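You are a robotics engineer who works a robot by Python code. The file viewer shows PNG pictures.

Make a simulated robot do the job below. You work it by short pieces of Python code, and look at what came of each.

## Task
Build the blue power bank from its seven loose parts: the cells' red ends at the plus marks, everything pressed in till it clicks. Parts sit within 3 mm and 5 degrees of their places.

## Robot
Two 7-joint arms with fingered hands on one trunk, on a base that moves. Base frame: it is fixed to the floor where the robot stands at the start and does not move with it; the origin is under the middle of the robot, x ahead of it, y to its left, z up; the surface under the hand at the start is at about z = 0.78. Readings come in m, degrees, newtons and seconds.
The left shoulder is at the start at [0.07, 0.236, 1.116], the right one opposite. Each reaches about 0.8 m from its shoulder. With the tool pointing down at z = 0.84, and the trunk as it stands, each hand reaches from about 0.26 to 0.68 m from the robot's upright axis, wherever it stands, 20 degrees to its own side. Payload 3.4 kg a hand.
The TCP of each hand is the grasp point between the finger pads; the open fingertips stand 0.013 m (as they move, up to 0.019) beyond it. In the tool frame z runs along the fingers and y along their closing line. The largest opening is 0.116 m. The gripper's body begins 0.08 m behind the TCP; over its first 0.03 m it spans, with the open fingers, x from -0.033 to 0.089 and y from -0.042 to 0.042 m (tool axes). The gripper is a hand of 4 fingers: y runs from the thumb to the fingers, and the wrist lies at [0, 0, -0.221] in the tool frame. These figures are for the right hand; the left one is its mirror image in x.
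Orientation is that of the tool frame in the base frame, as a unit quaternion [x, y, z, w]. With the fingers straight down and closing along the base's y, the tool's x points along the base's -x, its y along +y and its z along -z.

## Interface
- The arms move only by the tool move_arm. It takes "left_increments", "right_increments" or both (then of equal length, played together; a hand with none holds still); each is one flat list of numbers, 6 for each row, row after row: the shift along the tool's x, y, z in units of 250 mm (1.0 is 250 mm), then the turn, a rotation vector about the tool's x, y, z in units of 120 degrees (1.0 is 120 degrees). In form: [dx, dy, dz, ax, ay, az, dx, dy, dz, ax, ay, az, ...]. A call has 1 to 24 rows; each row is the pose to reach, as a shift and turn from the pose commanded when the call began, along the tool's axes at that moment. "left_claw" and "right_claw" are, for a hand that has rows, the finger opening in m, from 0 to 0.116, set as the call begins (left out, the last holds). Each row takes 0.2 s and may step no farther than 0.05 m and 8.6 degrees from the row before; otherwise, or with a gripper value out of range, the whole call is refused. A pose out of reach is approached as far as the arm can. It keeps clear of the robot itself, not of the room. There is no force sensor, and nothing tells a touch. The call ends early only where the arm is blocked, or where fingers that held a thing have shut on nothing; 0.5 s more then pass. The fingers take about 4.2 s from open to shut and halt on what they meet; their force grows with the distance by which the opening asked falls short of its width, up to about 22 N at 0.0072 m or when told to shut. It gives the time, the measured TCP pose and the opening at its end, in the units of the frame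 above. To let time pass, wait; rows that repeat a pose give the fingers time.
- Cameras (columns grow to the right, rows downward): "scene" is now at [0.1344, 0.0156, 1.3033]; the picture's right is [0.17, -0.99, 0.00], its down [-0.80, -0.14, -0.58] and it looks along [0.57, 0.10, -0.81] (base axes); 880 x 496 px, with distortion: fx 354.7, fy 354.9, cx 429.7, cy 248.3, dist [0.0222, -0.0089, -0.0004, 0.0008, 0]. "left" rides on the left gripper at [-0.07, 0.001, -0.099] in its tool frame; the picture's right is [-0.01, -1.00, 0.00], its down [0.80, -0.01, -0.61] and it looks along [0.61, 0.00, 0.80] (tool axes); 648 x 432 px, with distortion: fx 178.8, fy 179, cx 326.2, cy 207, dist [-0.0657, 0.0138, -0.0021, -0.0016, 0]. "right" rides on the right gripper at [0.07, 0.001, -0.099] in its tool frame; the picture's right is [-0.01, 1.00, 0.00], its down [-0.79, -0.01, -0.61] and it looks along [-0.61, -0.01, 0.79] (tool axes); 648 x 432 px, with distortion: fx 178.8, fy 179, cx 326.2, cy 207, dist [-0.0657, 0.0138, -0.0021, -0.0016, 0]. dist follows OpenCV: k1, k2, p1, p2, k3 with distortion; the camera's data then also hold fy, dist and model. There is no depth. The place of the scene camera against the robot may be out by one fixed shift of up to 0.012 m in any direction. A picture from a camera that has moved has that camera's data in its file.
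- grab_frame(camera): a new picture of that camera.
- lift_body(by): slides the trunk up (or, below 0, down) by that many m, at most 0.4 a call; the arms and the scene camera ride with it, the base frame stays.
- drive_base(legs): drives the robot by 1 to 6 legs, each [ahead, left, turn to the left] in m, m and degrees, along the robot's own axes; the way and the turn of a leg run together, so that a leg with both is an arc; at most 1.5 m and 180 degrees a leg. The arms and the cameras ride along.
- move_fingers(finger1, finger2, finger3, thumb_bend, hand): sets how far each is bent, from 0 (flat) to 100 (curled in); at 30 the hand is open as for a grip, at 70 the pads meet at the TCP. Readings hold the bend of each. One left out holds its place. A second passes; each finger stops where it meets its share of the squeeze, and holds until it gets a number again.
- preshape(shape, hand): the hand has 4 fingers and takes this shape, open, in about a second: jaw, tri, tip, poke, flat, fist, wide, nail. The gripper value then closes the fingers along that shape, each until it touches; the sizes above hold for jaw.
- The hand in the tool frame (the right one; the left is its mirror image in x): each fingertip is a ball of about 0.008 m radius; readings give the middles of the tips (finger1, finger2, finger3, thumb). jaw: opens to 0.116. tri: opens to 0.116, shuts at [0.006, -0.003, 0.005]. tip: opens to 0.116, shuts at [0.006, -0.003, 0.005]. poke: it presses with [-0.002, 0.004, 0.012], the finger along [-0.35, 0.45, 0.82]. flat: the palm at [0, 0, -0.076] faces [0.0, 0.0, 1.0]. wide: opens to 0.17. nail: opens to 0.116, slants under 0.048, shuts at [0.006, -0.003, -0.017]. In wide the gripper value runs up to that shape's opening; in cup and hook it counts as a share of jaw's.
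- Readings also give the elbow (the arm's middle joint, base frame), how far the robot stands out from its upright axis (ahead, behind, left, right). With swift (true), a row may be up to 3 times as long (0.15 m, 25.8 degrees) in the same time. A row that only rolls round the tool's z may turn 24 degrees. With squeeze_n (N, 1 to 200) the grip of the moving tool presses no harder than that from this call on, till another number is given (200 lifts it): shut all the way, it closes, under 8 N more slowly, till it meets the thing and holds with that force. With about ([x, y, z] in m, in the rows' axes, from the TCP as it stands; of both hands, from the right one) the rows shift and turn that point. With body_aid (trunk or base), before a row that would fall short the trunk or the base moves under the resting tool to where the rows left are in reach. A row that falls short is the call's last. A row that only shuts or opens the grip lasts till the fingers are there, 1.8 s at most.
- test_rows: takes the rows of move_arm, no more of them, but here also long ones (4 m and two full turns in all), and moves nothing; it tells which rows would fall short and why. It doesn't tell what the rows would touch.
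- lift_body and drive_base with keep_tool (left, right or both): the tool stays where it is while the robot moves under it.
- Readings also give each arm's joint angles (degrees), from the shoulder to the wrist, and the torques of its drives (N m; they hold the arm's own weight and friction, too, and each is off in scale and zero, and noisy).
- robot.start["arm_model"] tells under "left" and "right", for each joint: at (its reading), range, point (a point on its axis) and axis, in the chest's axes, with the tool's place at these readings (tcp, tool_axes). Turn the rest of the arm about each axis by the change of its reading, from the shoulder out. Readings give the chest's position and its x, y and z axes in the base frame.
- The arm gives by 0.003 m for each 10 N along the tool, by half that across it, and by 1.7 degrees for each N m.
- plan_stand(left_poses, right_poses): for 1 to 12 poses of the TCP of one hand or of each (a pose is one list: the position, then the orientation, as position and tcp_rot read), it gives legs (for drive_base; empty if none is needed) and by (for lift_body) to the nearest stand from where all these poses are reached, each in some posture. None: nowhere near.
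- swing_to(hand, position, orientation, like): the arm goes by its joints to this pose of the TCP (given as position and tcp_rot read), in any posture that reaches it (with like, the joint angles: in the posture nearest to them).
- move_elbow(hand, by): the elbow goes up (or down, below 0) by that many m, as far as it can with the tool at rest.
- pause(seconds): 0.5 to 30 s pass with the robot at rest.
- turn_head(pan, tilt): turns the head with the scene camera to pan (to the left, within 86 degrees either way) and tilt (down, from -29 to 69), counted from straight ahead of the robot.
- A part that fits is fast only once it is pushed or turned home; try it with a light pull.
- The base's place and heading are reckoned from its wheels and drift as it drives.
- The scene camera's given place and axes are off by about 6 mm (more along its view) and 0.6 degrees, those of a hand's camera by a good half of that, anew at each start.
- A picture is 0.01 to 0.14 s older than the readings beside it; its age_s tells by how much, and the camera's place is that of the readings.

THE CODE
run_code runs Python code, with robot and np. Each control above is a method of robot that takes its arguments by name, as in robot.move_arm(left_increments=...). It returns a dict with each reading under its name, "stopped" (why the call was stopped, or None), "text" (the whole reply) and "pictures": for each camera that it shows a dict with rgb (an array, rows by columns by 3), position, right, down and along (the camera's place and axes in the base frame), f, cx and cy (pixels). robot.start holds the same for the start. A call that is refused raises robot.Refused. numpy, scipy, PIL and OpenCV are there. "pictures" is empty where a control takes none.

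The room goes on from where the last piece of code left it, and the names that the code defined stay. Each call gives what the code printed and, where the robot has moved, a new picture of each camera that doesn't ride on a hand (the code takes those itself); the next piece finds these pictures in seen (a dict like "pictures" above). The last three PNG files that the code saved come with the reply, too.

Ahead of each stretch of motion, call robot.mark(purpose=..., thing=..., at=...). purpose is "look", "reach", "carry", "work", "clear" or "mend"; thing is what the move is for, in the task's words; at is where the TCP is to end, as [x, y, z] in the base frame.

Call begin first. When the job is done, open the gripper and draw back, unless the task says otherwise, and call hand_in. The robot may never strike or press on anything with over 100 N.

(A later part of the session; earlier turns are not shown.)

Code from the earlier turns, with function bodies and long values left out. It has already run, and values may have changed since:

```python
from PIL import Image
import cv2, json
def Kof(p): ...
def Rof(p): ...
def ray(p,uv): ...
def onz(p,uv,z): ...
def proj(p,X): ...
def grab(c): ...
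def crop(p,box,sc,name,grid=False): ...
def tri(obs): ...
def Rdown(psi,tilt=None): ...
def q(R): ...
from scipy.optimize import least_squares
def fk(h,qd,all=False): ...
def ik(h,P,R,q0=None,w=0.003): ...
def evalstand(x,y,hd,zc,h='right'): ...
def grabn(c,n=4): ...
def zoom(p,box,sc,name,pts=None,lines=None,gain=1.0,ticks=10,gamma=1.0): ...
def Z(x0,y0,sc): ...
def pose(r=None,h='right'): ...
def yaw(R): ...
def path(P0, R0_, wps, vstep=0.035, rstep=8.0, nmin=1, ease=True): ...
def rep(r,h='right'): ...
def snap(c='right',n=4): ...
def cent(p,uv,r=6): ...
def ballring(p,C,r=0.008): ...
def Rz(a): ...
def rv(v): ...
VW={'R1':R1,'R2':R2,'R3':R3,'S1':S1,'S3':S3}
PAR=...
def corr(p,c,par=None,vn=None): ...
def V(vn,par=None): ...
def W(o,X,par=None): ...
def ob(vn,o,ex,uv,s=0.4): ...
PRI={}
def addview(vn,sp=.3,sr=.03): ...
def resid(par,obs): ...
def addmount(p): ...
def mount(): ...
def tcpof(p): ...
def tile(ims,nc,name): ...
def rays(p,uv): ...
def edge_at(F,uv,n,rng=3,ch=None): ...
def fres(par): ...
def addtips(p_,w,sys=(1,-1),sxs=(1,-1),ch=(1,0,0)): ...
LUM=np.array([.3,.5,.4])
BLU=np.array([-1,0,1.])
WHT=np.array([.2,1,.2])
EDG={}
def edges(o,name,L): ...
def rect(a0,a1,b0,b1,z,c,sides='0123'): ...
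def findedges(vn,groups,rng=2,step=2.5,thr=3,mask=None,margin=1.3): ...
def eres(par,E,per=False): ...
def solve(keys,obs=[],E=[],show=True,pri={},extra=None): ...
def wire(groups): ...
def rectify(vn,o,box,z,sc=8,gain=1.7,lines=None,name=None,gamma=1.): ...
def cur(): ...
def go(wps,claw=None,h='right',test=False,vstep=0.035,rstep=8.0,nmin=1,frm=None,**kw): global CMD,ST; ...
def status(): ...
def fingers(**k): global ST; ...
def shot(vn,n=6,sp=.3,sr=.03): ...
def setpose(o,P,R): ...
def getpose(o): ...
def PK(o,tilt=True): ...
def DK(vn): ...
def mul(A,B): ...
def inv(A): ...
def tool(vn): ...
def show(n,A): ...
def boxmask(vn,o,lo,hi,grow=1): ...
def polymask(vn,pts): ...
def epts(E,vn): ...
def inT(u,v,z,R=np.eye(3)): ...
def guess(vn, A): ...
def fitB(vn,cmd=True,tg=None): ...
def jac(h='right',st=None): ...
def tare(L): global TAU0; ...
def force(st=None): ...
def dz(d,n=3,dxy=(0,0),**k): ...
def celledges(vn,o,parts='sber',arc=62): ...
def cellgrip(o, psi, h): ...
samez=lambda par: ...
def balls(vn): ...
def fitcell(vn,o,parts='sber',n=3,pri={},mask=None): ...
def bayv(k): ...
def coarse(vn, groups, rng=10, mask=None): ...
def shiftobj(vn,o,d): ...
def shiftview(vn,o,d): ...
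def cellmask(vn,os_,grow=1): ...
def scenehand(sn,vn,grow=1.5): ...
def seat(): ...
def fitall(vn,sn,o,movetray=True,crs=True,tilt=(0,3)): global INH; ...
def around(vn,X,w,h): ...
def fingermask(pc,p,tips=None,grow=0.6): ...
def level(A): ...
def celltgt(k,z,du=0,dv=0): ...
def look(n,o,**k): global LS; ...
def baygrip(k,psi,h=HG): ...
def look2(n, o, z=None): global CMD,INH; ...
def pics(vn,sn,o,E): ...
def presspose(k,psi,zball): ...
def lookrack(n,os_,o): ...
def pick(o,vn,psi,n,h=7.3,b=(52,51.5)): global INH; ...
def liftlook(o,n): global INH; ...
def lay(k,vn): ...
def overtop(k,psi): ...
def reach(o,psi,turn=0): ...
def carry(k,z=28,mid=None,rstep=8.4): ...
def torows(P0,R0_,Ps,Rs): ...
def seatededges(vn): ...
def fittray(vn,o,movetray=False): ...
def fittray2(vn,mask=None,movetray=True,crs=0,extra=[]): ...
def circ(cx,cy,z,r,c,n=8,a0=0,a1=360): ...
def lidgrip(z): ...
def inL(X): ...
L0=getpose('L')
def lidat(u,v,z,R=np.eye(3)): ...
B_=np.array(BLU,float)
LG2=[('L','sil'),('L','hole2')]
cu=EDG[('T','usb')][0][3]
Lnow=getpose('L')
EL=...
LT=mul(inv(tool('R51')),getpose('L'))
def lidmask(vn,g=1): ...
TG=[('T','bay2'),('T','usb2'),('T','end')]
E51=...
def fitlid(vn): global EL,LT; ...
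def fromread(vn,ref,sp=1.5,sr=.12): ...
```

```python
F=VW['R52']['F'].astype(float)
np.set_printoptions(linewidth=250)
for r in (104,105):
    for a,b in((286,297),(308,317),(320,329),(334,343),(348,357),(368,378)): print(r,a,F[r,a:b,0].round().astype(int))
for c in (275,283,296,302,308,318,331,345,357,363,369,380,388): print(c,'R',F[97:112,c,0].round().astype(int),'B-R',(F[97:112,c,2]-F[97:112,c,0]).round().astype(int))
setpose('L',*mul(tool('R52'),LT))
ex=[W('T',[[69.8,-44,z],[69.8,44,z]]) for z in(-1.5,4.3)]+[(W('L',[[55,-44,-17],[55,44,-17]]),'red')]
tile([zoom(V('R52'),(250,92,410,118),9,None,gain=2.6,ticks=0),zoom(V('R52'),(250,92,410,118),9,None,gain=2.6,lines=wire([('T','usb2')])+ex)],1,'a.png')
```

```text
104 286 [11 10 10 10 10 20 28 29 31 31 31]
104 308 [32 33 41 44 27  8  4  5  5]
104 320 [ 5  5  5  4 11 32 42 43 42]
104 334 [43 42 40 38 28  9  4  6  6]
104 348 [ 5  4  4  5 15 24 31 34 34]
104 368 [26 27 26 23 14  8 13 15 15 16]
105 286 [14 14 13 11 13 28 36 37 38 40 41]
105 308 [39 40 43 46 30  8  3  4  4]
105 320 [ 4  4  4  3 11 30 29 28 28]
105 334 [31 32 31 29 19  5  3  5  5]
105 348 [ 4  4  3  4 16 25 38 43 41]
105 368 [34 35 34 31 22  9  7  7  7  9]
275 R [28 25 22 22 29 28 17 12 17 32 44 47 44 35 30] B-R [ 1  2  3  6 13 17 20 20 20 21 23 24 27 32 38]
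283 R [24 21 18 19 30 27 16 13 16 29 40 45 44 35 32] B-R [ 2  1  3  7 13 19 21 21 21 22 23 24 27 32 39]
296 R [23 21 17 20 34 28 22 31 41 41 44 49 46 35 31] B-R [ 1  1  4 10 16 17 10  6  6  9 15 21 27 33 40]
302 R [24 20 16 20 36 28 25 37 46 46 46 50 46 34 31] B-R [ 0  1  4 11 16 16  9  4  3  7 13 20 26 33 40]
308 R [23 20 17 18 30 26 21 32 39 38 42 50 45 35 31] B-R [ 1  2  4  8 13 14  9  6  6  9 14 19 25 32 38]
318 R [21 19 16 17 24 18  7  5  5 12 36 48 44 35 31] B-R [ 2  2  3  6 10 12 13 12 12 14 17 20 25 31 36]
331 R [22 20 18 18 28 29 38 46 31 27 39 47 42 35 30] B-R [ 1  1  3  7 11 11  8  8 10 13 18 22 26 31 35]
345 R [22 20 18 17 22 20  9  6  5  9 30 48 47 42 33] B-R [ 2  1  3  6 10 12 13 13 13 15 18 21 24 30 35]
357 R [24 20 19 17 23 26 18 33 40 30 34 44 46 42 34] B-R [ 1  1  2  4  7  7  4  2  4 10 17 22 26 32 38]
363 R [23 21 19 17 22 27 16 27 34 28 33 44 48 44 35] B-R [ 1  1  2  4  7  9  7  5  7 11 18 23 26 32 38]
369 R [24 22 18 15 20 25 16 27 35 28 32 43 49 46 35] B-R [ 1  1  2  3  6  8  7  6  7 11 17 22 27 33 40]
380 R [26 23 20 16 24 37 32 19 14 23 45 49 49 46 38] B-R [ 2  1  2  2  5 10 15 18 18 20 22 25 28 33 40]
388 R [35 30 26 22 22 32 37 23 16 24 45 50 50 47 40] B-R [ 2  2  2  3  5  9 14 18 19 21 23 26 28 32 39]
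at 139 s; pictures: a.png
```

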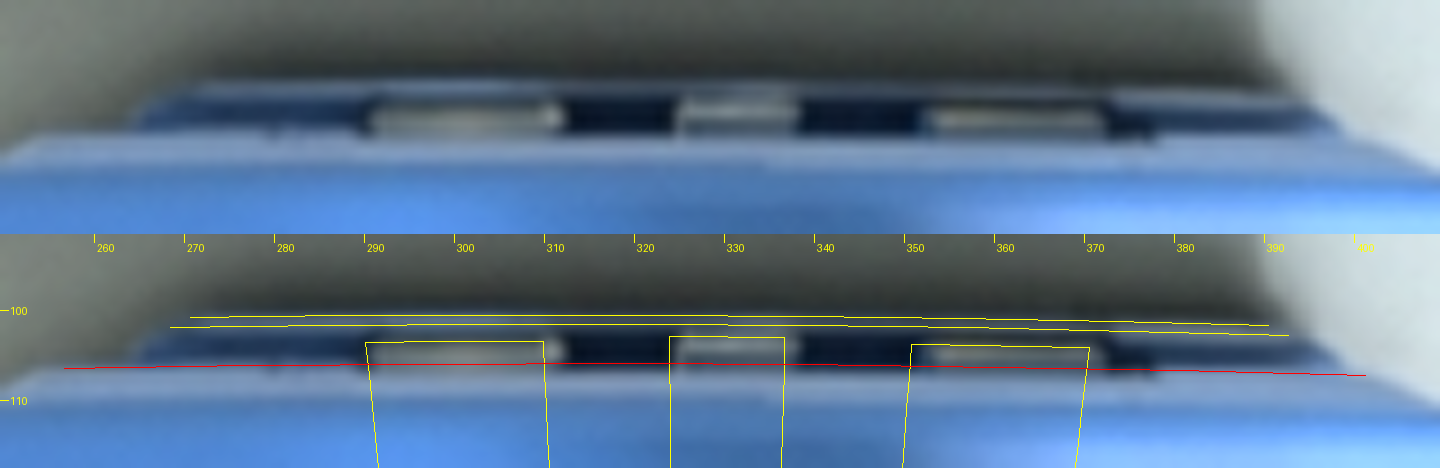

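```python
def usbE(vn,row,cols,tiprow=None,tipcols=(296,302,308,357,363,369)):
    G=EDG[('T','usb2')];idx=[3,2,11,10,7,6];out=[]
    for i,c in zip(idx,cols):
        if c is None: continue
        a,b,n,cc,src=G[i];out.append((vn,'T',a,b,np.array([.95,.95]),np.array([[c,row]]*2,float),np.array([[1.,0]]*2),src))
    if tiprow:
        for i,c,r in((1,301.4,tiprow[0]),(5,362.2,tiprow[1])):
            a,b,n,cc,src=G[i];out.append((vn,'T',a,b,np.array([.5]*3),np.array([[c,r]]*3,float),np.array([[0,1.]]*3),src))
    return out
E52=usbE('R52',104.7,[290.6,312.2,324.3,338.2,352.4,372.0],(103.4,103.6))
solve(['Tx','Ty','Tz','Ta']+DK('R52'),[],E51+E52);seat()
show('tool vs cmd',mul(inv(CMD),tool('R52')))
setpose('L',*mul(tool('R52'),LT))
for it in range(3):
    EL=findedges('R52',[('L','sil'),('L','hole')],1.6);solve(PK('L')+['Lr'],[],EL,show=it==2)
LT=mul(inv(tool('R52')),getpose('L'));show('lid in tool',LT)
show('lid in tray',mul(inv(getpose('T')),getpose('L')))
print('rim centre in tray',mul(inv(getpose('T')),(W('L',[0,0,-16.5]),np.eye(3)))[0]*1000, 'notch px',proj(V('R52'),W('L',[[55,29,-16.5],[55,-29,-16.5]])))
# scene cross-check: register the scene view on the tray's visible edges
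edges('T','near',[('(-34,-48.7,-2.3)','(64,-48.7,-2.3)',(0,-1,0),B_),('(-40,-43,-2.3)','(-40,43,-2.3)',(-1,0,0),B_)])
for v in ['S50','S52']:
    addview(v,3,.05)
for it in range(4):
    Es=findedges('S50',[('T','usb2'),('T','near')]+seatededges('S50'),2.5,thr=2,step=1.5);solve(DK('S50'),[],Es,show=it==3)
tile([zoom(V('S50'),(555,200,655,290),7,None,gain=1.5,lines=wire([('T','usb2'),('T','near')]),pts=epts(Es,'S50')),zoom(V('S52'),(555,200,655,290),7,None,gain=1.5,lines=wire([('T','near'),('L','sil')]))],2,'a.png')
```

```text
rms 1.07 Tx=757.46(0.13), Ty=80.53(0.04), Tz=781.94(0.22), Ta=249.61(0.07), R52d0=-1.04(0.33), R52d1=-5.41(0.38), R52d2=-0.09(0.52), R52d3=-0.24(0.12), R52d4=-0.06(0.12), R52d5=-0.04(0.11)
tool vs cmd [ 0.21 -1.46  1.77] [ 0.08 -0.02  0.7 ]
rms 0.36 Lx=753.79(0.06), Ly=66.29(0.05), Lz=823.19(0.10), La=-110.47(0.08), Lr0=0.57(0.16), Lr1=0.01(0.11), Lr=4.42(0.04)
lid in tool [ 5.22  1.04 -2.11] [  0.47   0.19 179.29]
lid in tray [14.63  1.53 41.25] [-0.08  0.01  0.57]
rim centre in tray [14.6246  1.6929 24.7519] notch px [[280.8989 106.1821]
 [376.9502 106.7266]]
rms 1.17 S50d0=6.99(0.91), S50d1=4.22(0.76), S50d2=3.22(1.30), S50d3=0.03(0.05), S50d4=-0.03(0.06), S50d5=0.05(0.06)
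at 139 s; pictures: a.png
```

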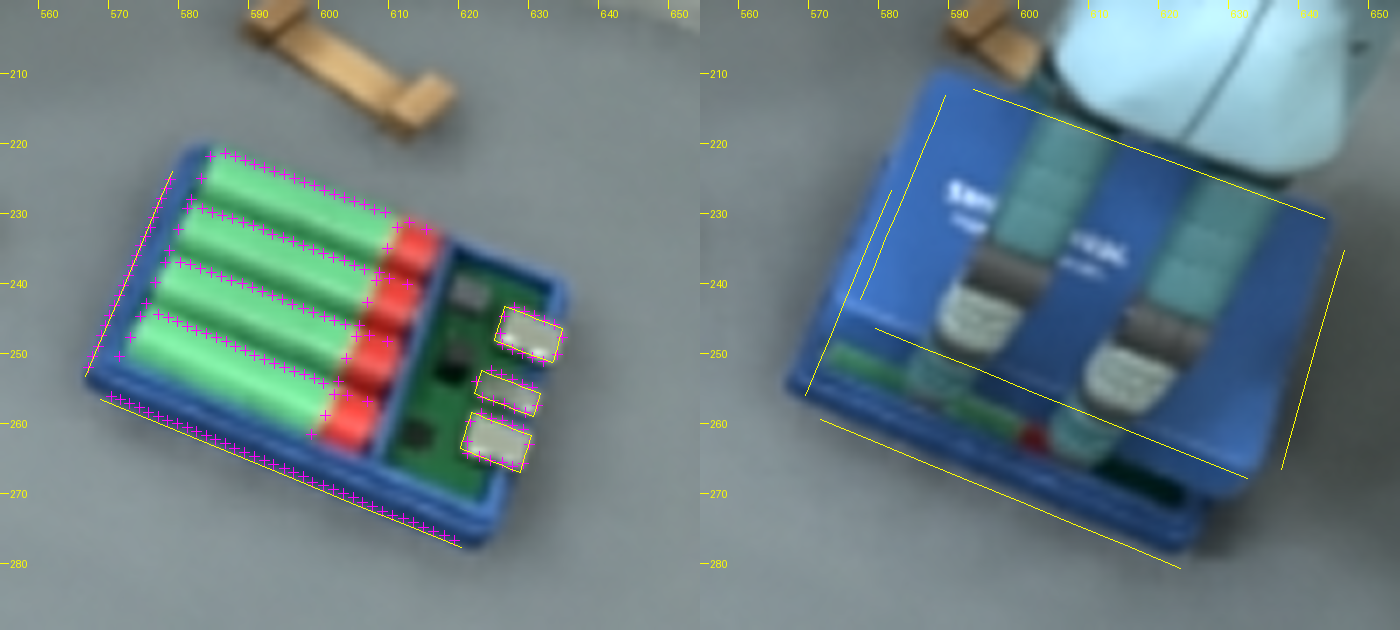

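```python
go([lidat(14.7,0.2,38),lidat(14.7,0,31)],frm=tool('R52'),nmin=3)
shot('R53');shot('S53');fromread('R53','R52')
show('tool vs cmd',mul(inv(CMD),tool('R53')))
setpose('L',*mul(tool('R53'),LT))
def strip(vn,gain=2.6):
    ex=[W('T',[[69.8,-44,z],[69.8,44,z]]) for z in(-1.5,4.3)]+[(W('L',[[55,-44,-17],[55,44,-17]]),'red')]
    return [zoom(V(vn),(245,92,410,122),8,None,gain=gain,ticks=0),zoom(V(vn),(245,92,410,122),8,None,gain=gain,lines=wire([('T','usb2')])+ex)]
tile(strip('R53')+[zoom(V('R53'),(245,135,410,170),8,None,gain=5)],1,'a.png')
zoom(V('S53'),(550,190,670,290),10,'b.png',gain=1.5)
F=VW['R53']['F'].astype(float)
for r in (105,106):
    for a,b in((281,292),(303,313),(316,326),(331,341),(346,356),(367,378)): print(r,a,F[r,a:b,0].round().astype(int))
tare(['R52']);force()
```

```text
t 140.3 P [755.5  74.4 814.6] yaw 69.92 err mm [0.4 3.1 3.7] deg [-0.35  0.23  0.16] w 0.0906 bend [38.0, 38.0, 39.0, 40.0] 
  q [67.3, 27.6, -72.4, 50.7, -109.8, 81.9, 41.1] tau [14.34, 0.09, 4.83, 1.9, -0.13, -0.04, 0.18]
tool vs cmd [ 0.88 -0.55 -0.86] [ 0.17 -0.   -0.28]
105 281 [22 22 23 22 22 25 30 33 33 31 30]
105 303 [29 30 30 29 26 26 25 25 24 24]
105 316 [24 23 23 23 23 24 26 26 25 26]
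105 331 [25 26 27 26 25 25 25 25 25 26]
105 346 [28 27 28 28 29 29 29 28 28 27]
105 367 [28 30 30 29 28 28 30 30 30 30 30]
106 281 [11 12 14 12 14 23 31 33 33 32 31]
106 303 [31 32 34 32 20 14 12 12 12 12]
106 316 [12 12 12 12 12 18 27 26 24 25]
106 331 [24 25 25 24 18 14 13 13 13 13]
106 346 [14 14 15 17 22 24 23 21 22 22]
106 367 [24 25 23 20 19 22 25 26 26 26 26]
force on hand [-10.2  -0.8   7.6] fz only 0.7 dtau [-0.1  -0.85 -0.19 -0.53 -0.05 -0.1  -0.04]
at 140 s; pictures: scene, a.png, b.png
```

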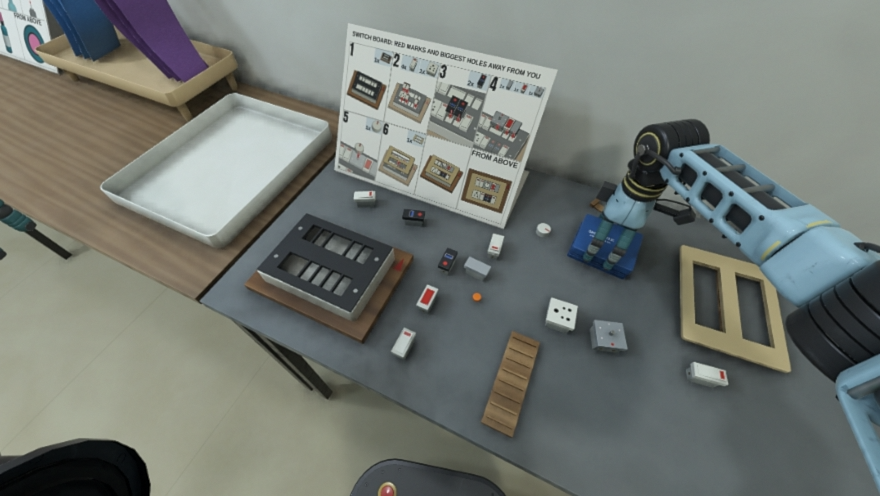

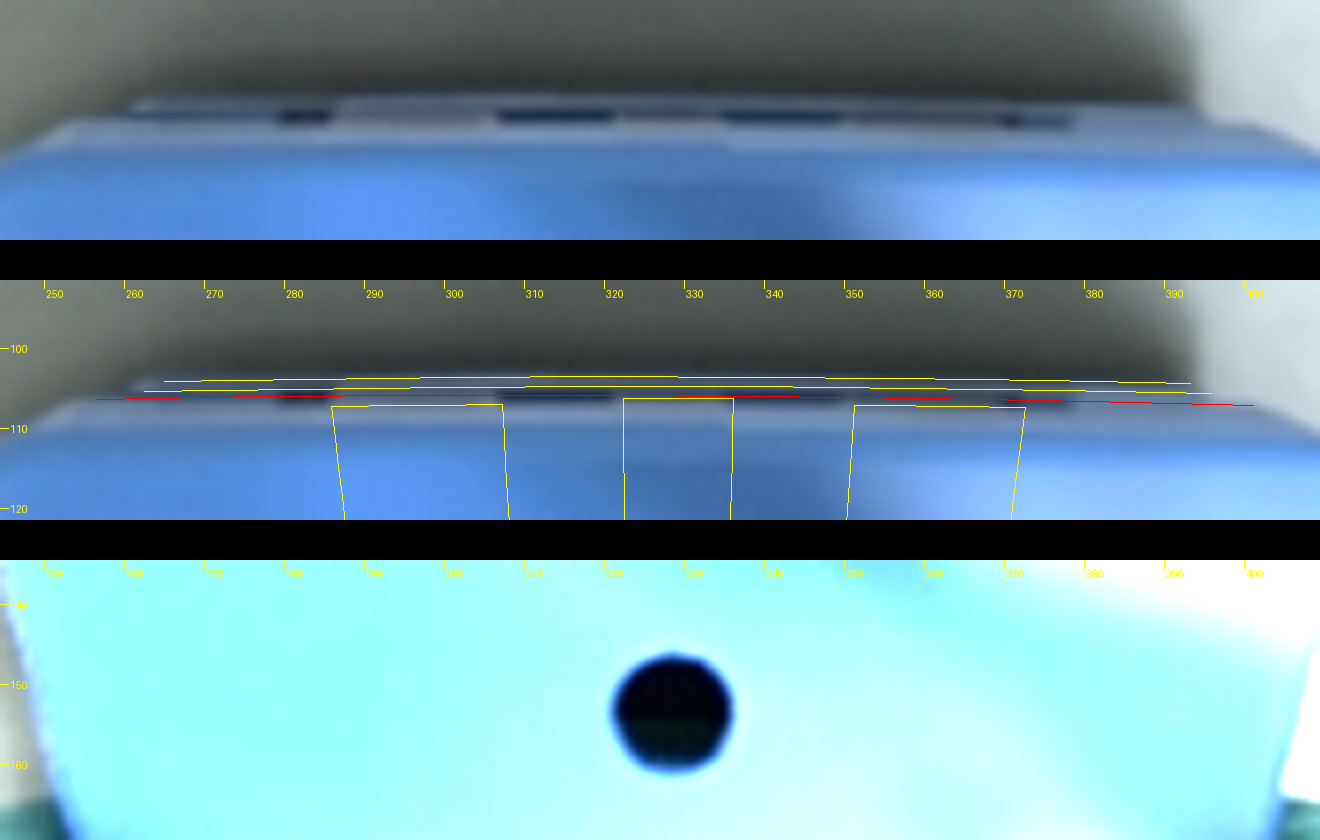

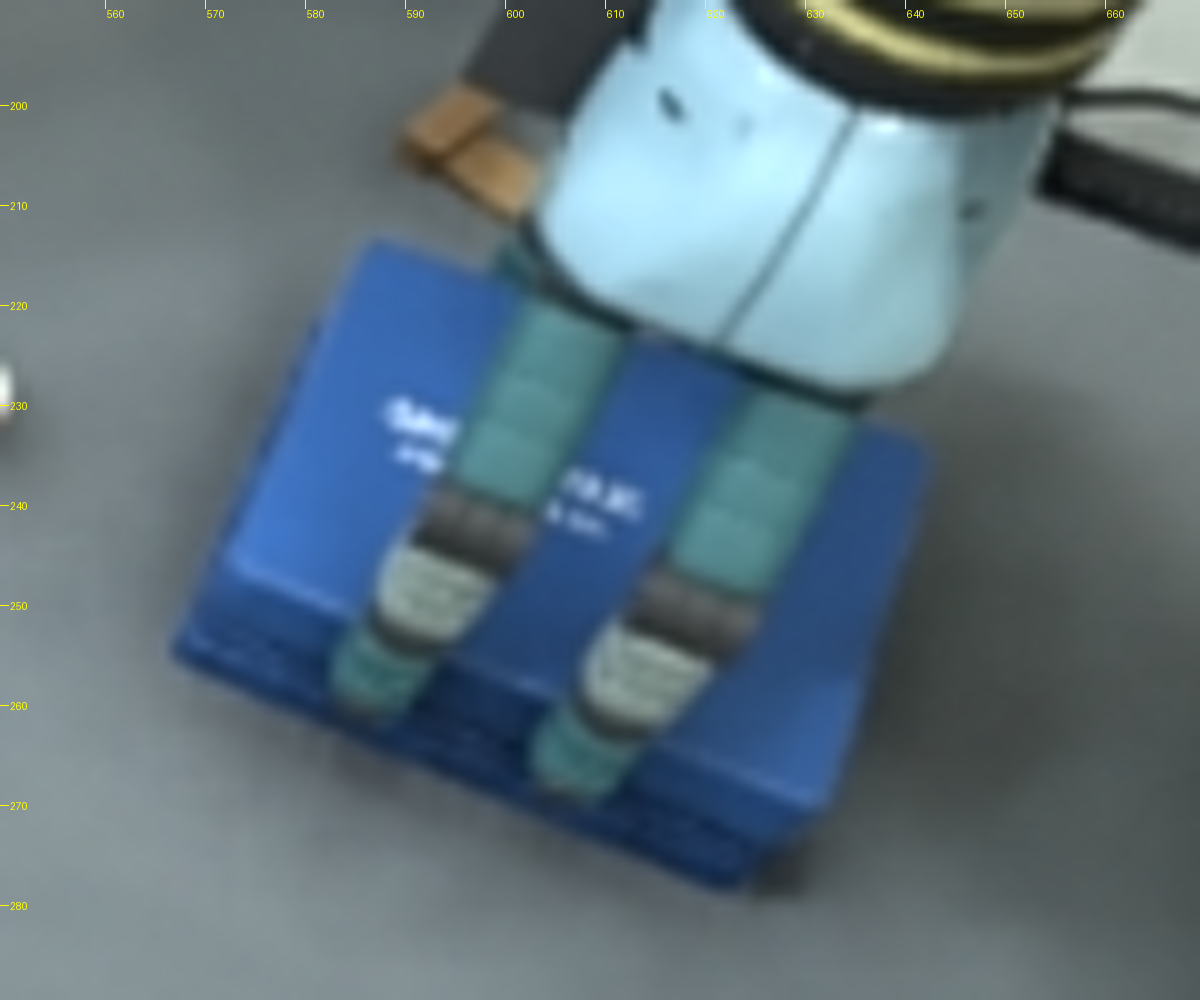

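```python
edges('T','ledge',[('(Ue,6,4.3)','(Ue,12,4.3)',(1,0,0),-np.array(LUM)),('(Ue,-6,4.3)','(Ue,-12,4.3)',(1,0,0),-np.array(LUM)),('(Uf,-42,-1.5)','(Uf,42,-1.5)',(1,0,0),B_)])
PAR.update(Ue=69.5,Uf=70.)
for it in range(3):
    Ea=findedges('R52',[('T','ledge')],1.3,thr=1,step=1.5);solve(['Ue','Uf'],[],Ea,show=it==2)
print([np.round(np.polyfit(np.linspace(-1,1,len(r)),r,1),2) for r in eres(PAR,Ea,True)])
def usbF(vn,row,cols,z=6):
    out=[]
    for v,c in zip(['Ab+Aw','Ab-Aw','Cc','-Cc','-Ab+Aw','-Ab-Aw'],cols):
        if c is None: continue
        a=compile(f'(69.3,{v},{z})','','eval');out.append((vn,'T',a,a,np.array([.5]),np.array([[c,row]],float),np.array([[1.,0]]),v))
    return out
for it in range(3):
    Eb=findedges('R53',[('T','ledge')],1.5,thr=1,step=1.5)
    solve(DK('R53'),[],Eb+usbF('R53',106,[285.9,306.9,321,335,349.4,370.2]),show=it==2)
print([np.round(np.polyfit(np.linspace(-1,1,len(r)),r,1),2) for r in eres(PAR,Eb,True)])
show('tool vs cmd',mul(inv(CMD),tool('R53')))
def fitlid(vn):
    global LT,EL
    setpose('L',*mul(tool(vn),LT))
    for it in range(4):
        EL=findedges(vn,[('L','sil'),('L','hole')],3 if it==0 else 1.6);solve(PK('L'),[],EL,show=it==3)
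    LT=mul(inv(tool(vn)),getpose('L'));show('lid in tool',LT);show('lid in tray',mul(inv(getpose('T')),getpose('L')))
fitlid('R53')
# scene check
def regscene(vn,ref='S50'):
    g=lambda v:cv2.cvtColor(VW[v]['F'].astype(np.float32),cv2.COLOR_RGB2GRAY)
    a,b=g(ref),g(vn);sh=[]
    for x0,y0,x1,y1 in[(528,215,560,245),(540,290,585,338),(585,312,632,358),(675,240,720,290)]:
        M=np.float32([[1,0,x0],[0,1,y0]])
        try:
            cc,M=cv2.findTransformECC(a[y0:y1,x0:x1],b,M,cv2.MOTION_TRANSLATION,(3,50,1e-5),None,1)
            if cc>.97: sh.append(([(x0+x1)/2,(y0+y1)/2],M[:,2]-[x0,y0]))
        except Exception: pass
    X=np.array([onz(V(ref),u,0.795) for u,d in sh]);U=np.array([np.array(u)+d for u,d in sh])
    x0=np.array([PAR[k] for k in DK(ref)])
    def f(x):
        PAR.update(zip(DK(vn),x));return np.r_[(proj(V(vn),X)-U).ravel()/.05,(x-x0)/np.array([2,2,2,.2,.2,.2])]
    s=least_squares(f,x0);f(s.x);print(vn,len(sh),[d.round(2) for u,d in sh])
for v in['S52','S53']: regscene(v)
rim=lambda:[(W('L',[[-55,44,-16.5],[-55,-44,-16.5],[-51,-48.6,-16.5],[51,-48.6,-16.5]]),'red')]
tile([zoom(V('S53'),(555,200,655,290),7,None,gain=1.9),zoom(V('S53'),(555,200,655,290),7,None,gain=1.9,lines=wire([('T','near'),('L','sil')])+rim())],2,'a.png')
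```

```text
rms 0.37 Ue=69.13(0.06), Uf=69.88(0.07)
[array([0., 0.]), array([0., 0.]), array([-0.14,  0.01])]
rms 0.54 R53d0=-0.32(0.33), R53d1=-5.01(0.35), R53d2=0.06(0.41), R53d3=-0.18(0.13), R53d4=0.02(0.13), R53d5=-0.16(0.12)
[array([-0.02, -0.33]), array([-0.  , -0.25]), array([-0.25,  0.32])]
tool vs cmd [ 0.57  0.38 -0.89] [ 0.02  0.06 -0.26]
rms 0.41 Lx=751.75(0.06), Ly=66.27(0.05), Lz=813.93(0.10), La=-110.43(0.08), Lr0=-0.23(0.16), Lr1=-0.10(0.11)
lid in tool [ 5.29  1.04 -2.21] [  0.48   0.23 179.32]
lid in tray [15.35 -0.38 31.99] [-0.04 -0.1  -0.23]
S52 3 [array([0.25, 0.78]), array([0.19, 1.09]), array([0.04, 1.15])]
S53 4 [array([0.24, 0.76]), array([0.22, 1.07]), array([0.06, 1.16]), array([0.24, 1.03])]
at 140 s; pictures: a.png
```

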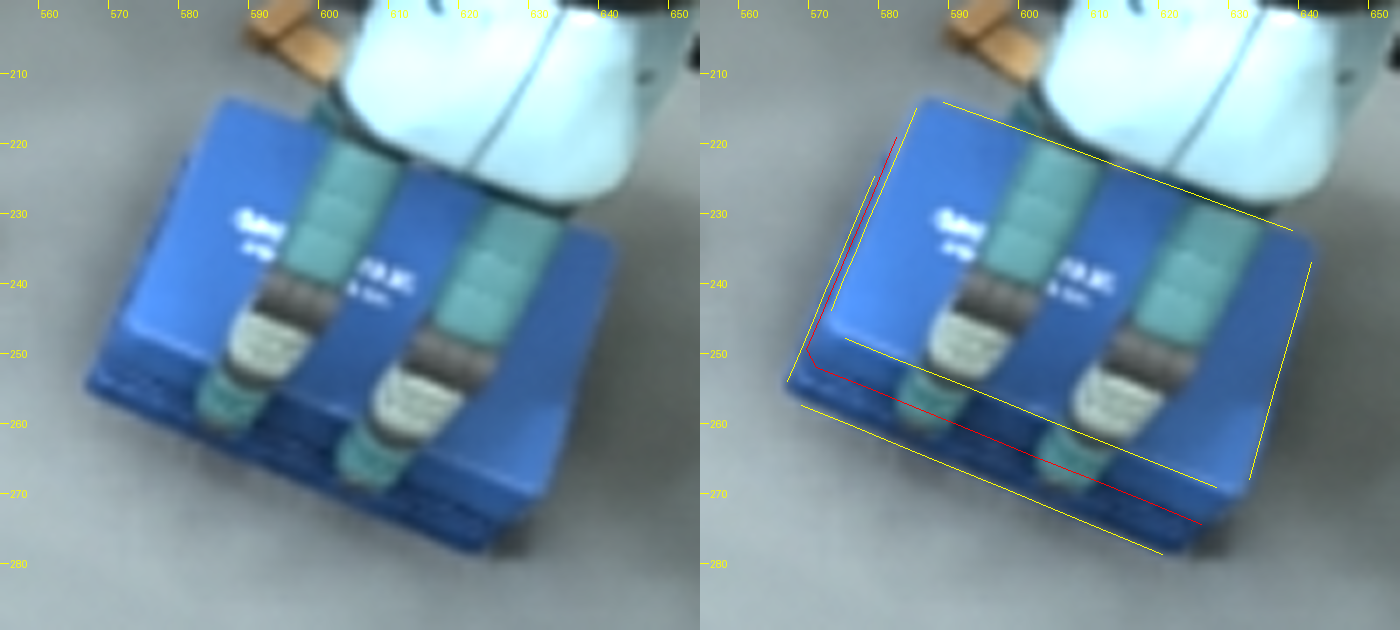

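```python
tare(['R52','R53'])
go([lidat(14.7,0,28.5),lidat(14.7,0,21.5)],frm=tool('R53'),nmin=4);force()
def chk(n,ref):
    r,s='R%d'%n,'S%d'%n
    shot(r);shot(s);fromread(r,ref);show('tool vs cmd',mul(inv(CMD),tool(r)));fitlid(r);regscene(s)
    tile(strip(r)+[zoom(V(r),(165,70,495,280),4,None,gain=1.5,lines=wire([('L','sil')]))],1,'a.png')
    tile([zoom(V(s),(555,200,655,290),7,None,gain=1.9),zoom(V(s),(555,200,655,290),7,None,gain=1.9,lines=wire([('T','near'),('L','sil')])+rim())],2,'b.png')
chk(54,'R53')
```

```text
t 141.5 P [755.   75.9 807.4] yaw 69.81 err mm [-0.2  4.5  6.1] deg [-0.41  0.18  0.28] w 0.0906 bend [38.0, 38.0, 39.0, 40.0] 
  q [66.7, 26.7, -72.6, 48.9, -109.9, 80.8, 40.4] tau [11.61, 0.1, 3.29, 1.38, -0.13, 0.19, 0.16]
force on hand [-3.6 -0.2  8.6] fz only 6.1 dtau [-2.78 -0.42 -1.63 -0.79 -0.02  0.18 -0.04]
tool vs cmd [-0.54  1.38 -3.31] [ 0.14  0.   -0.32]
rms 0.47 Lx=751.35(0.06), Ly=67.93(0.05), Lz=807.09(0.10), La=-110.32(0.07), Lr0=-0.17(0.16), Lr1=0.03(0.11)
lid in tool [ 5.05  0.95 -2.55] [  0.28   0.2  179.47]
lid in tray [13.94 -1.34 25.15] [ 0.07  0.03 -0.17]
S54 4 [array([0.33, 0.8 ]), array([0.3 , 0.93]), array([0.11, 0.96]), array([0.22, 1.1 ])]
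at 142 s; pictures: scene, b.png
```

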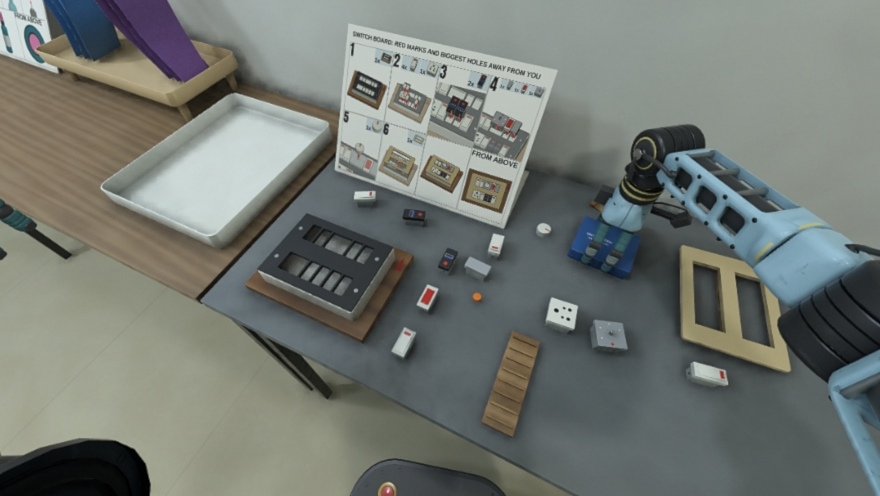

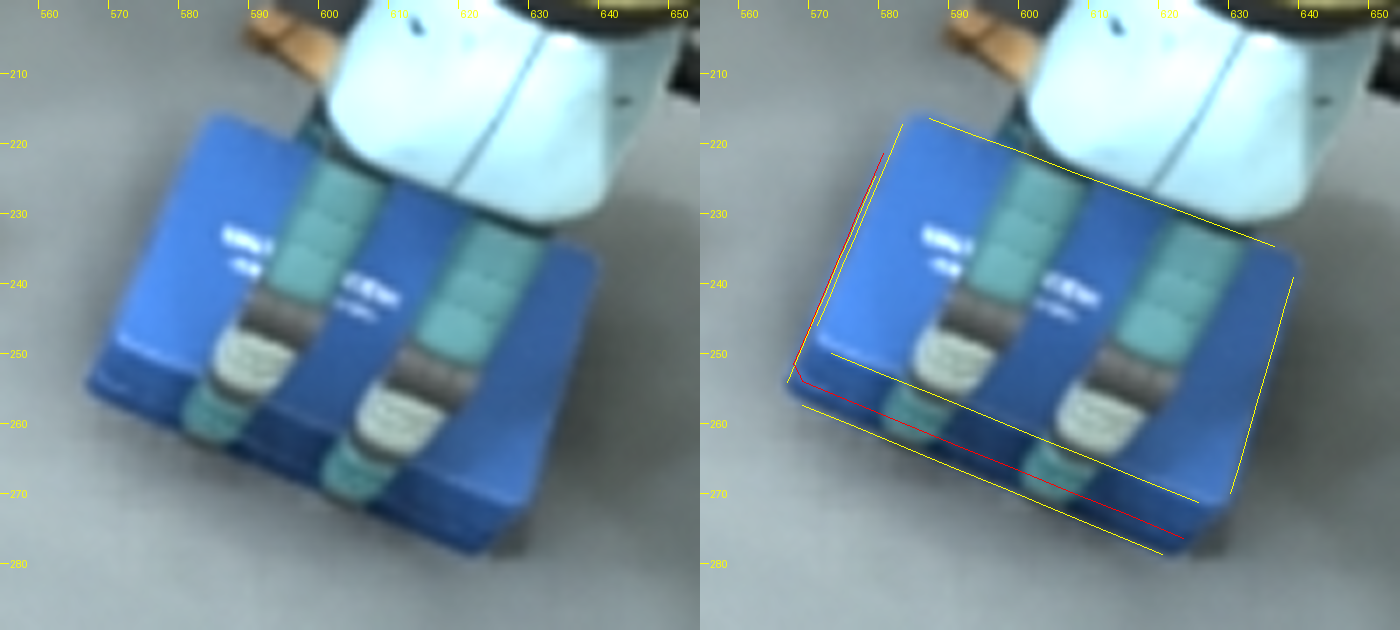

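View /tmp/a.png

```text
The path /tmp/a.png does not exist. Please provide a valid path.
```

```python
tile(strip('R53',3.5)[:1]+strip('R54',3.5)+[zoom(V('R54'),(165,70,495,280),4,None,gain=1.5,lines=wire([('L','sil')]))],1,'c.png')
F=VW['R54']['F'].astype(float)
for r in (104,105,106):
    for a,b in((276,292),(303,313),(316,326),(331,341),(346,356),(367,382)): print(r,a,F[r,a:b,0].round().astype(int))
for c in (268,275,283,296,314,328,342,360,375,385,392): print(c,'R',F[99:112,c,0].round().astype(int),'B-R',(F[99:112,c,2]-F[99:112,c,0]).round().astype(int))
```

```text
104 276 [24 24 24 23 24 24 24 25 26 25 26 25 24 24 26 26]
104 303 [29 29 27 28 28 28 28 28 28 28]
104 316 [27 27 27 27 27 26 27 27 28 28]
104 331 [26 26 26 25 25 25 24 24 24 24]
104 346 [22 22 22 22 21 23 22 23 22 22]
104 367 [19 19 19 19 19 20 19 18 18 19 19 19 20 20 20]
105 276 [27 27 26 26 27 26 26 26 29 29 30 29 30 30 31 31]
105 303 [32 32 30 29 28 28 29 28 27 28]
105 316 [27 26 26 26 26 26 26 27 29 28]
105 331 [28 28 28 27 26 26 26 26 26 26]
105 346 [26 26 26 26 26 26 28 27 27 27]
105 367 [27 27 27 28 28 28 28 26 28 28 28 28 29 29 30]
106 276 [20 19 18 19 19 16 12 15 21 24 25 26 26 26 26 27]
106 303 [27 28 22 14 13 14 14 14 14 14]
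106 316 [13 12 12 12 12 15 19 21 21 21]
106 331 [21 22 23 21 17 11  9  8  9 10]
106 346 [10 10 10 11 12 18 22 20 18 19]
106 367 [20 20 21 20 21 20 18 18 20 23 23 25 26 26 27]
268 R [30 27 24 20 18 24 30 21 24 35 39 38 28] B-R [ 1  0  1  2  4 10 14 17 19 20 22 25 30]
275 R [28 24 21 19 17 25 28 20 26 35 39 38 28] B-R [ 1  1  1  2  5 10 15 18 19 20 22 26 32]
283 R [26 23 21 18 17 25 26 15 17 34 41 37 27] B-R [ 1  1  1  3  7 13 15 15 15 18 22 27 33]
296 R [25 22 19 17 17 27 30 25 26 38 41 35 27] B-R [ 1  1  1  3  6 10 12 10 11 17 23 28 35]
314 R [23 20 18 16 17 27 27 13 15 38 42 36 28] B-R [ 1  1  1  3  7 14 19 22 24 25 27 30 34]
328 R [24 20 18 15 17 27 28 21 26 39 41 35 28] B-R [ 1  1  2  4  9 14 17 15 15 19 25 30 34]
342 R [23 20 18 16 16 23 25  9 11 37 41 37 28] B-R [ 1  1  0  2  5  8 11 11 14 19 24 28 32]
360 R [22 20 18 16 14 21 27 20 24 36 41 40 30] B-R [ 1  1  1  2  4  6  8  7  8 13 20 25 32]
375 R [24 22 20 18 15 18 28 20  7 22 41 42 30] B-R [ 1  1  1  2  4  7 11 12 13 16 20 26 32]
385 R [26 24 21 18 16 20 28 28 25 37 40 42 33] B-R [ 2  2  1  1  3  6 11 14 17 18 20 23 30]
392 R [30 26 23 20 19 19 27 30 26 37 41 43 35] B-R [ 2  2  2  2  3  6 11 14 16 18 20 23 29]
at 142 s; pictures: none, as the robot has not moved
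```

```python
def vstack(ims,name):
    o=Image.new('RGB',(max(i.width for i in ims),sum(i.height for i in ims)));y=0
    for i in ims: o.paste(i,(0,y));y+=i.height
    o.save(name)
for it in range(3):
    Eb=findedges('R54',[('T','ledge')],1.5,thr=1,step=1.5)
    solve(DK('R54'),[],Eb+usbF('R54',106,[283.4,305.1,321.2,335.1,350.9,None]),show=it==2)
show('tool vs cmd',mul(inv(CMD),tool('R54')));fitlid('R54')
vstack(strip('R53',3.5)[:1]+strip('R54',3.5)+[zoom(V('R54'),(165,70,495,280),3,None,gain=1.5,lines=wire([('L','sil')]))],'c.png')
```

```text
rms 0.53 R54d0=-1.45(0.27), R54d1=-5.36(0.37), R54d2=0.22(0.49), R54d3=-0.10(0.13), R54d4=0.02(0.11), R54d5=-0.20(0.10)
tool vs cmd [-0.22  0.28 -2.86] [ 0.11  0.08 -0.31]
rms 0.47 Lx=752.28(0.06), Ly=67.25(0.05), Lz=806.65(0.10), La=-110.30(0.07), Lr0=-0.16(0.16), Lr1=-0.05(0.11)
lid in tool [ 5.05  0.94 -2.55] [  0.28   0.2  179.47]
lid in tray [14.25 -0.22 24.71] [ 0.1  -0.05 -0.16]
at 142 s; pictures: c.png
```

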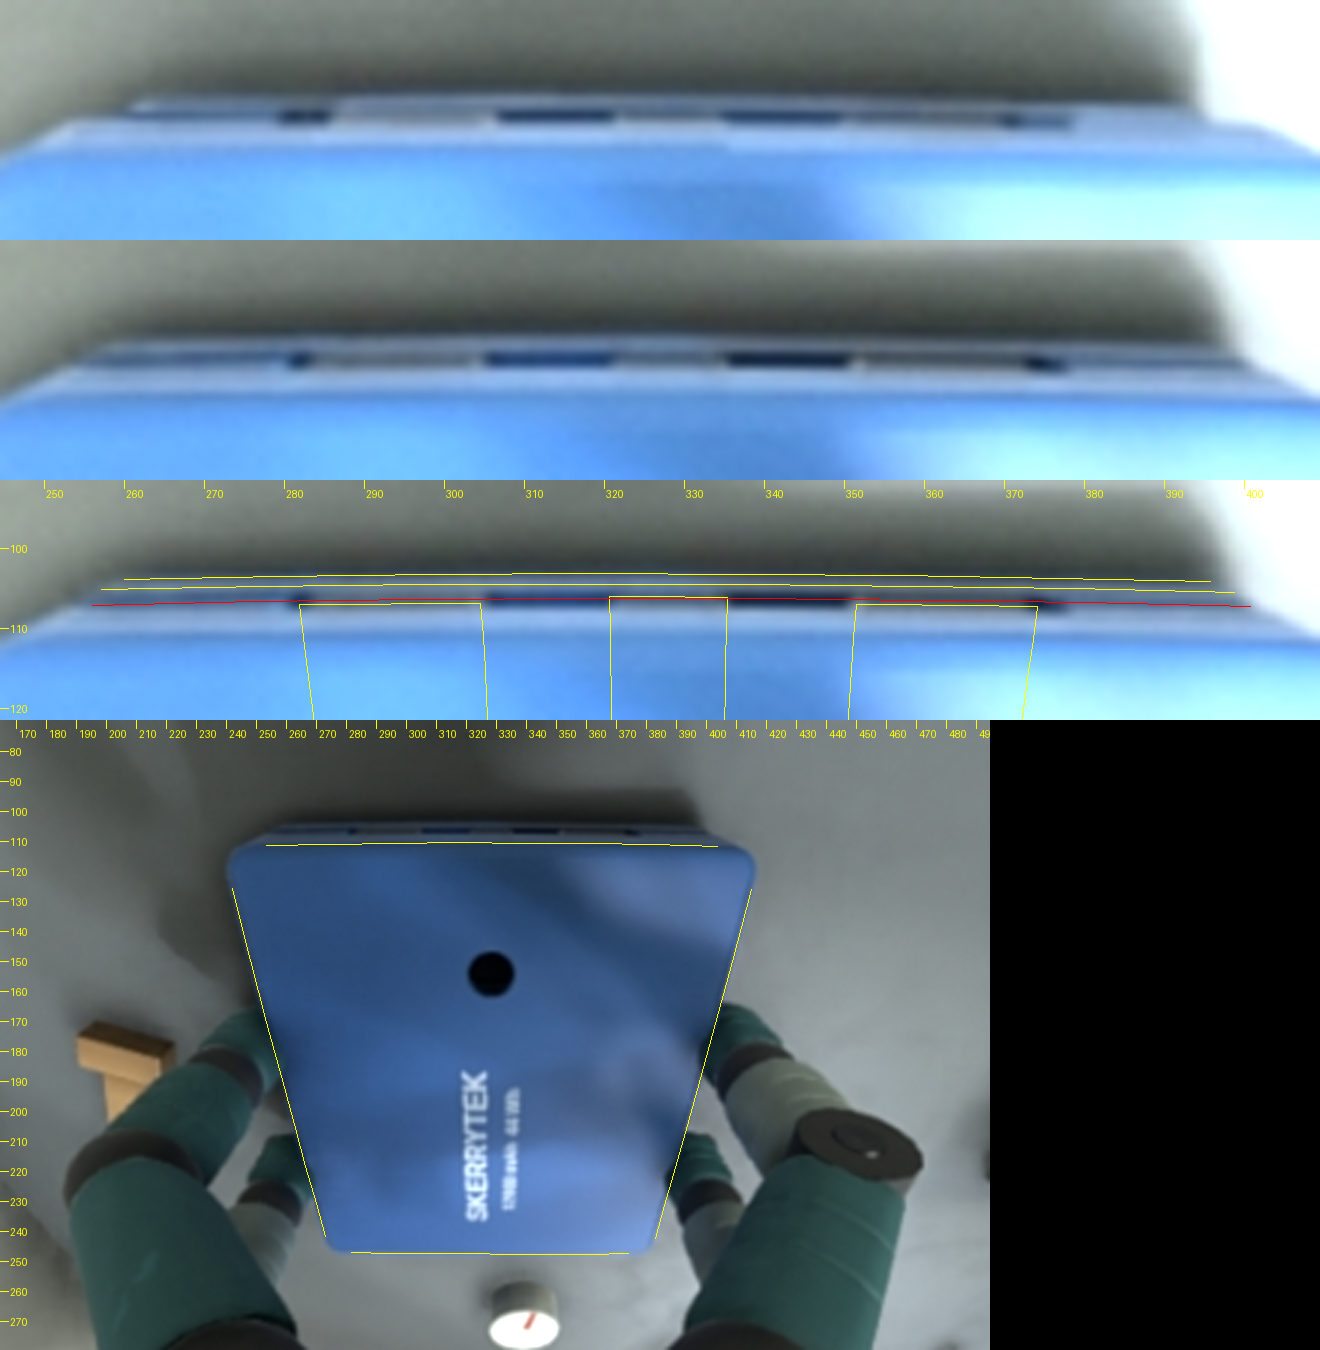

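```python
def chk(n,ref,tray=True):
    r,s='R%d'%n,'S%d'%n
    shot(r);shot(s);fromread(r,ref);show('tool vs cmd',mul(inv(CMD),tool(r)));fitlid(r);regscene(s)
    vstack(strip(ref,3.5)[:1]+strip(r,3.5)+[zoom(V(r),(165,70,495,280),3,None,gain=1.5,lines=wire([('L','sil')]))],'a.png')
    tile([zoom(V(s),(555,200,655,290),7,None,gain=1.9),zoom(V(s),(555,200,655,290),7,None,gain=1.9,lines=wire([('T','near'),('L','sil')])+rim())],2,'b.png')
robot.mark(purpose='work',thing='lid of the power bank',at=lidat(14.7,0,21)[0].tolist())
uv=getpose('T')[1][:2,0]
dz(-8,4,dxy=uv*0.3);force()
chk(55,'R54')
```

```text
t 142.6 P [753.1  74.5 803.9] yaw 70.11 err mm [-1.9  3.4 10.7] deg [-0.26 -0.07 -0.01] w 0.0906 bend [38.0, 38.0, 39.0, 40.0] 
  q [66.6, 26.0, -72.6, 47.5, -109.9, 80.2, 39.5] tau [3.7, -1.04, 0.15, 0.73, 0.32, 0.33, 0.0]
force on hand [ 0.1 -1.9 21. ] fz only 20.3 dtau [-10.69  -1.56  -4.77  -1.44   0.43   0.32  -0.2 ]
tool vs cmd [ 1.38  1.5  -7.39] [-0.18 -0.17 -0.16]
rms 0.52 Lx=750.50(0.06), Ly=65.69(0.05), Lz=804.23(0.10), La=-110.28(0.07), Lr0=-0.22(0.15), Lr1=0.03(0.10)
lid in tool [ 5.19  0.82 -3.64] [  0.55   0.37 179.26]
lid in tray [16.34 -1.35 22.29] [ 0.11  0.03 -0.22]
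S55 4 [array([0.3 , 0.74]), array([0.29, 0.5 ]), array([-0.06,  0.44]), array([-0.25,  0.97])]
at 143 s; pictures: scene, a.png, b.png
```

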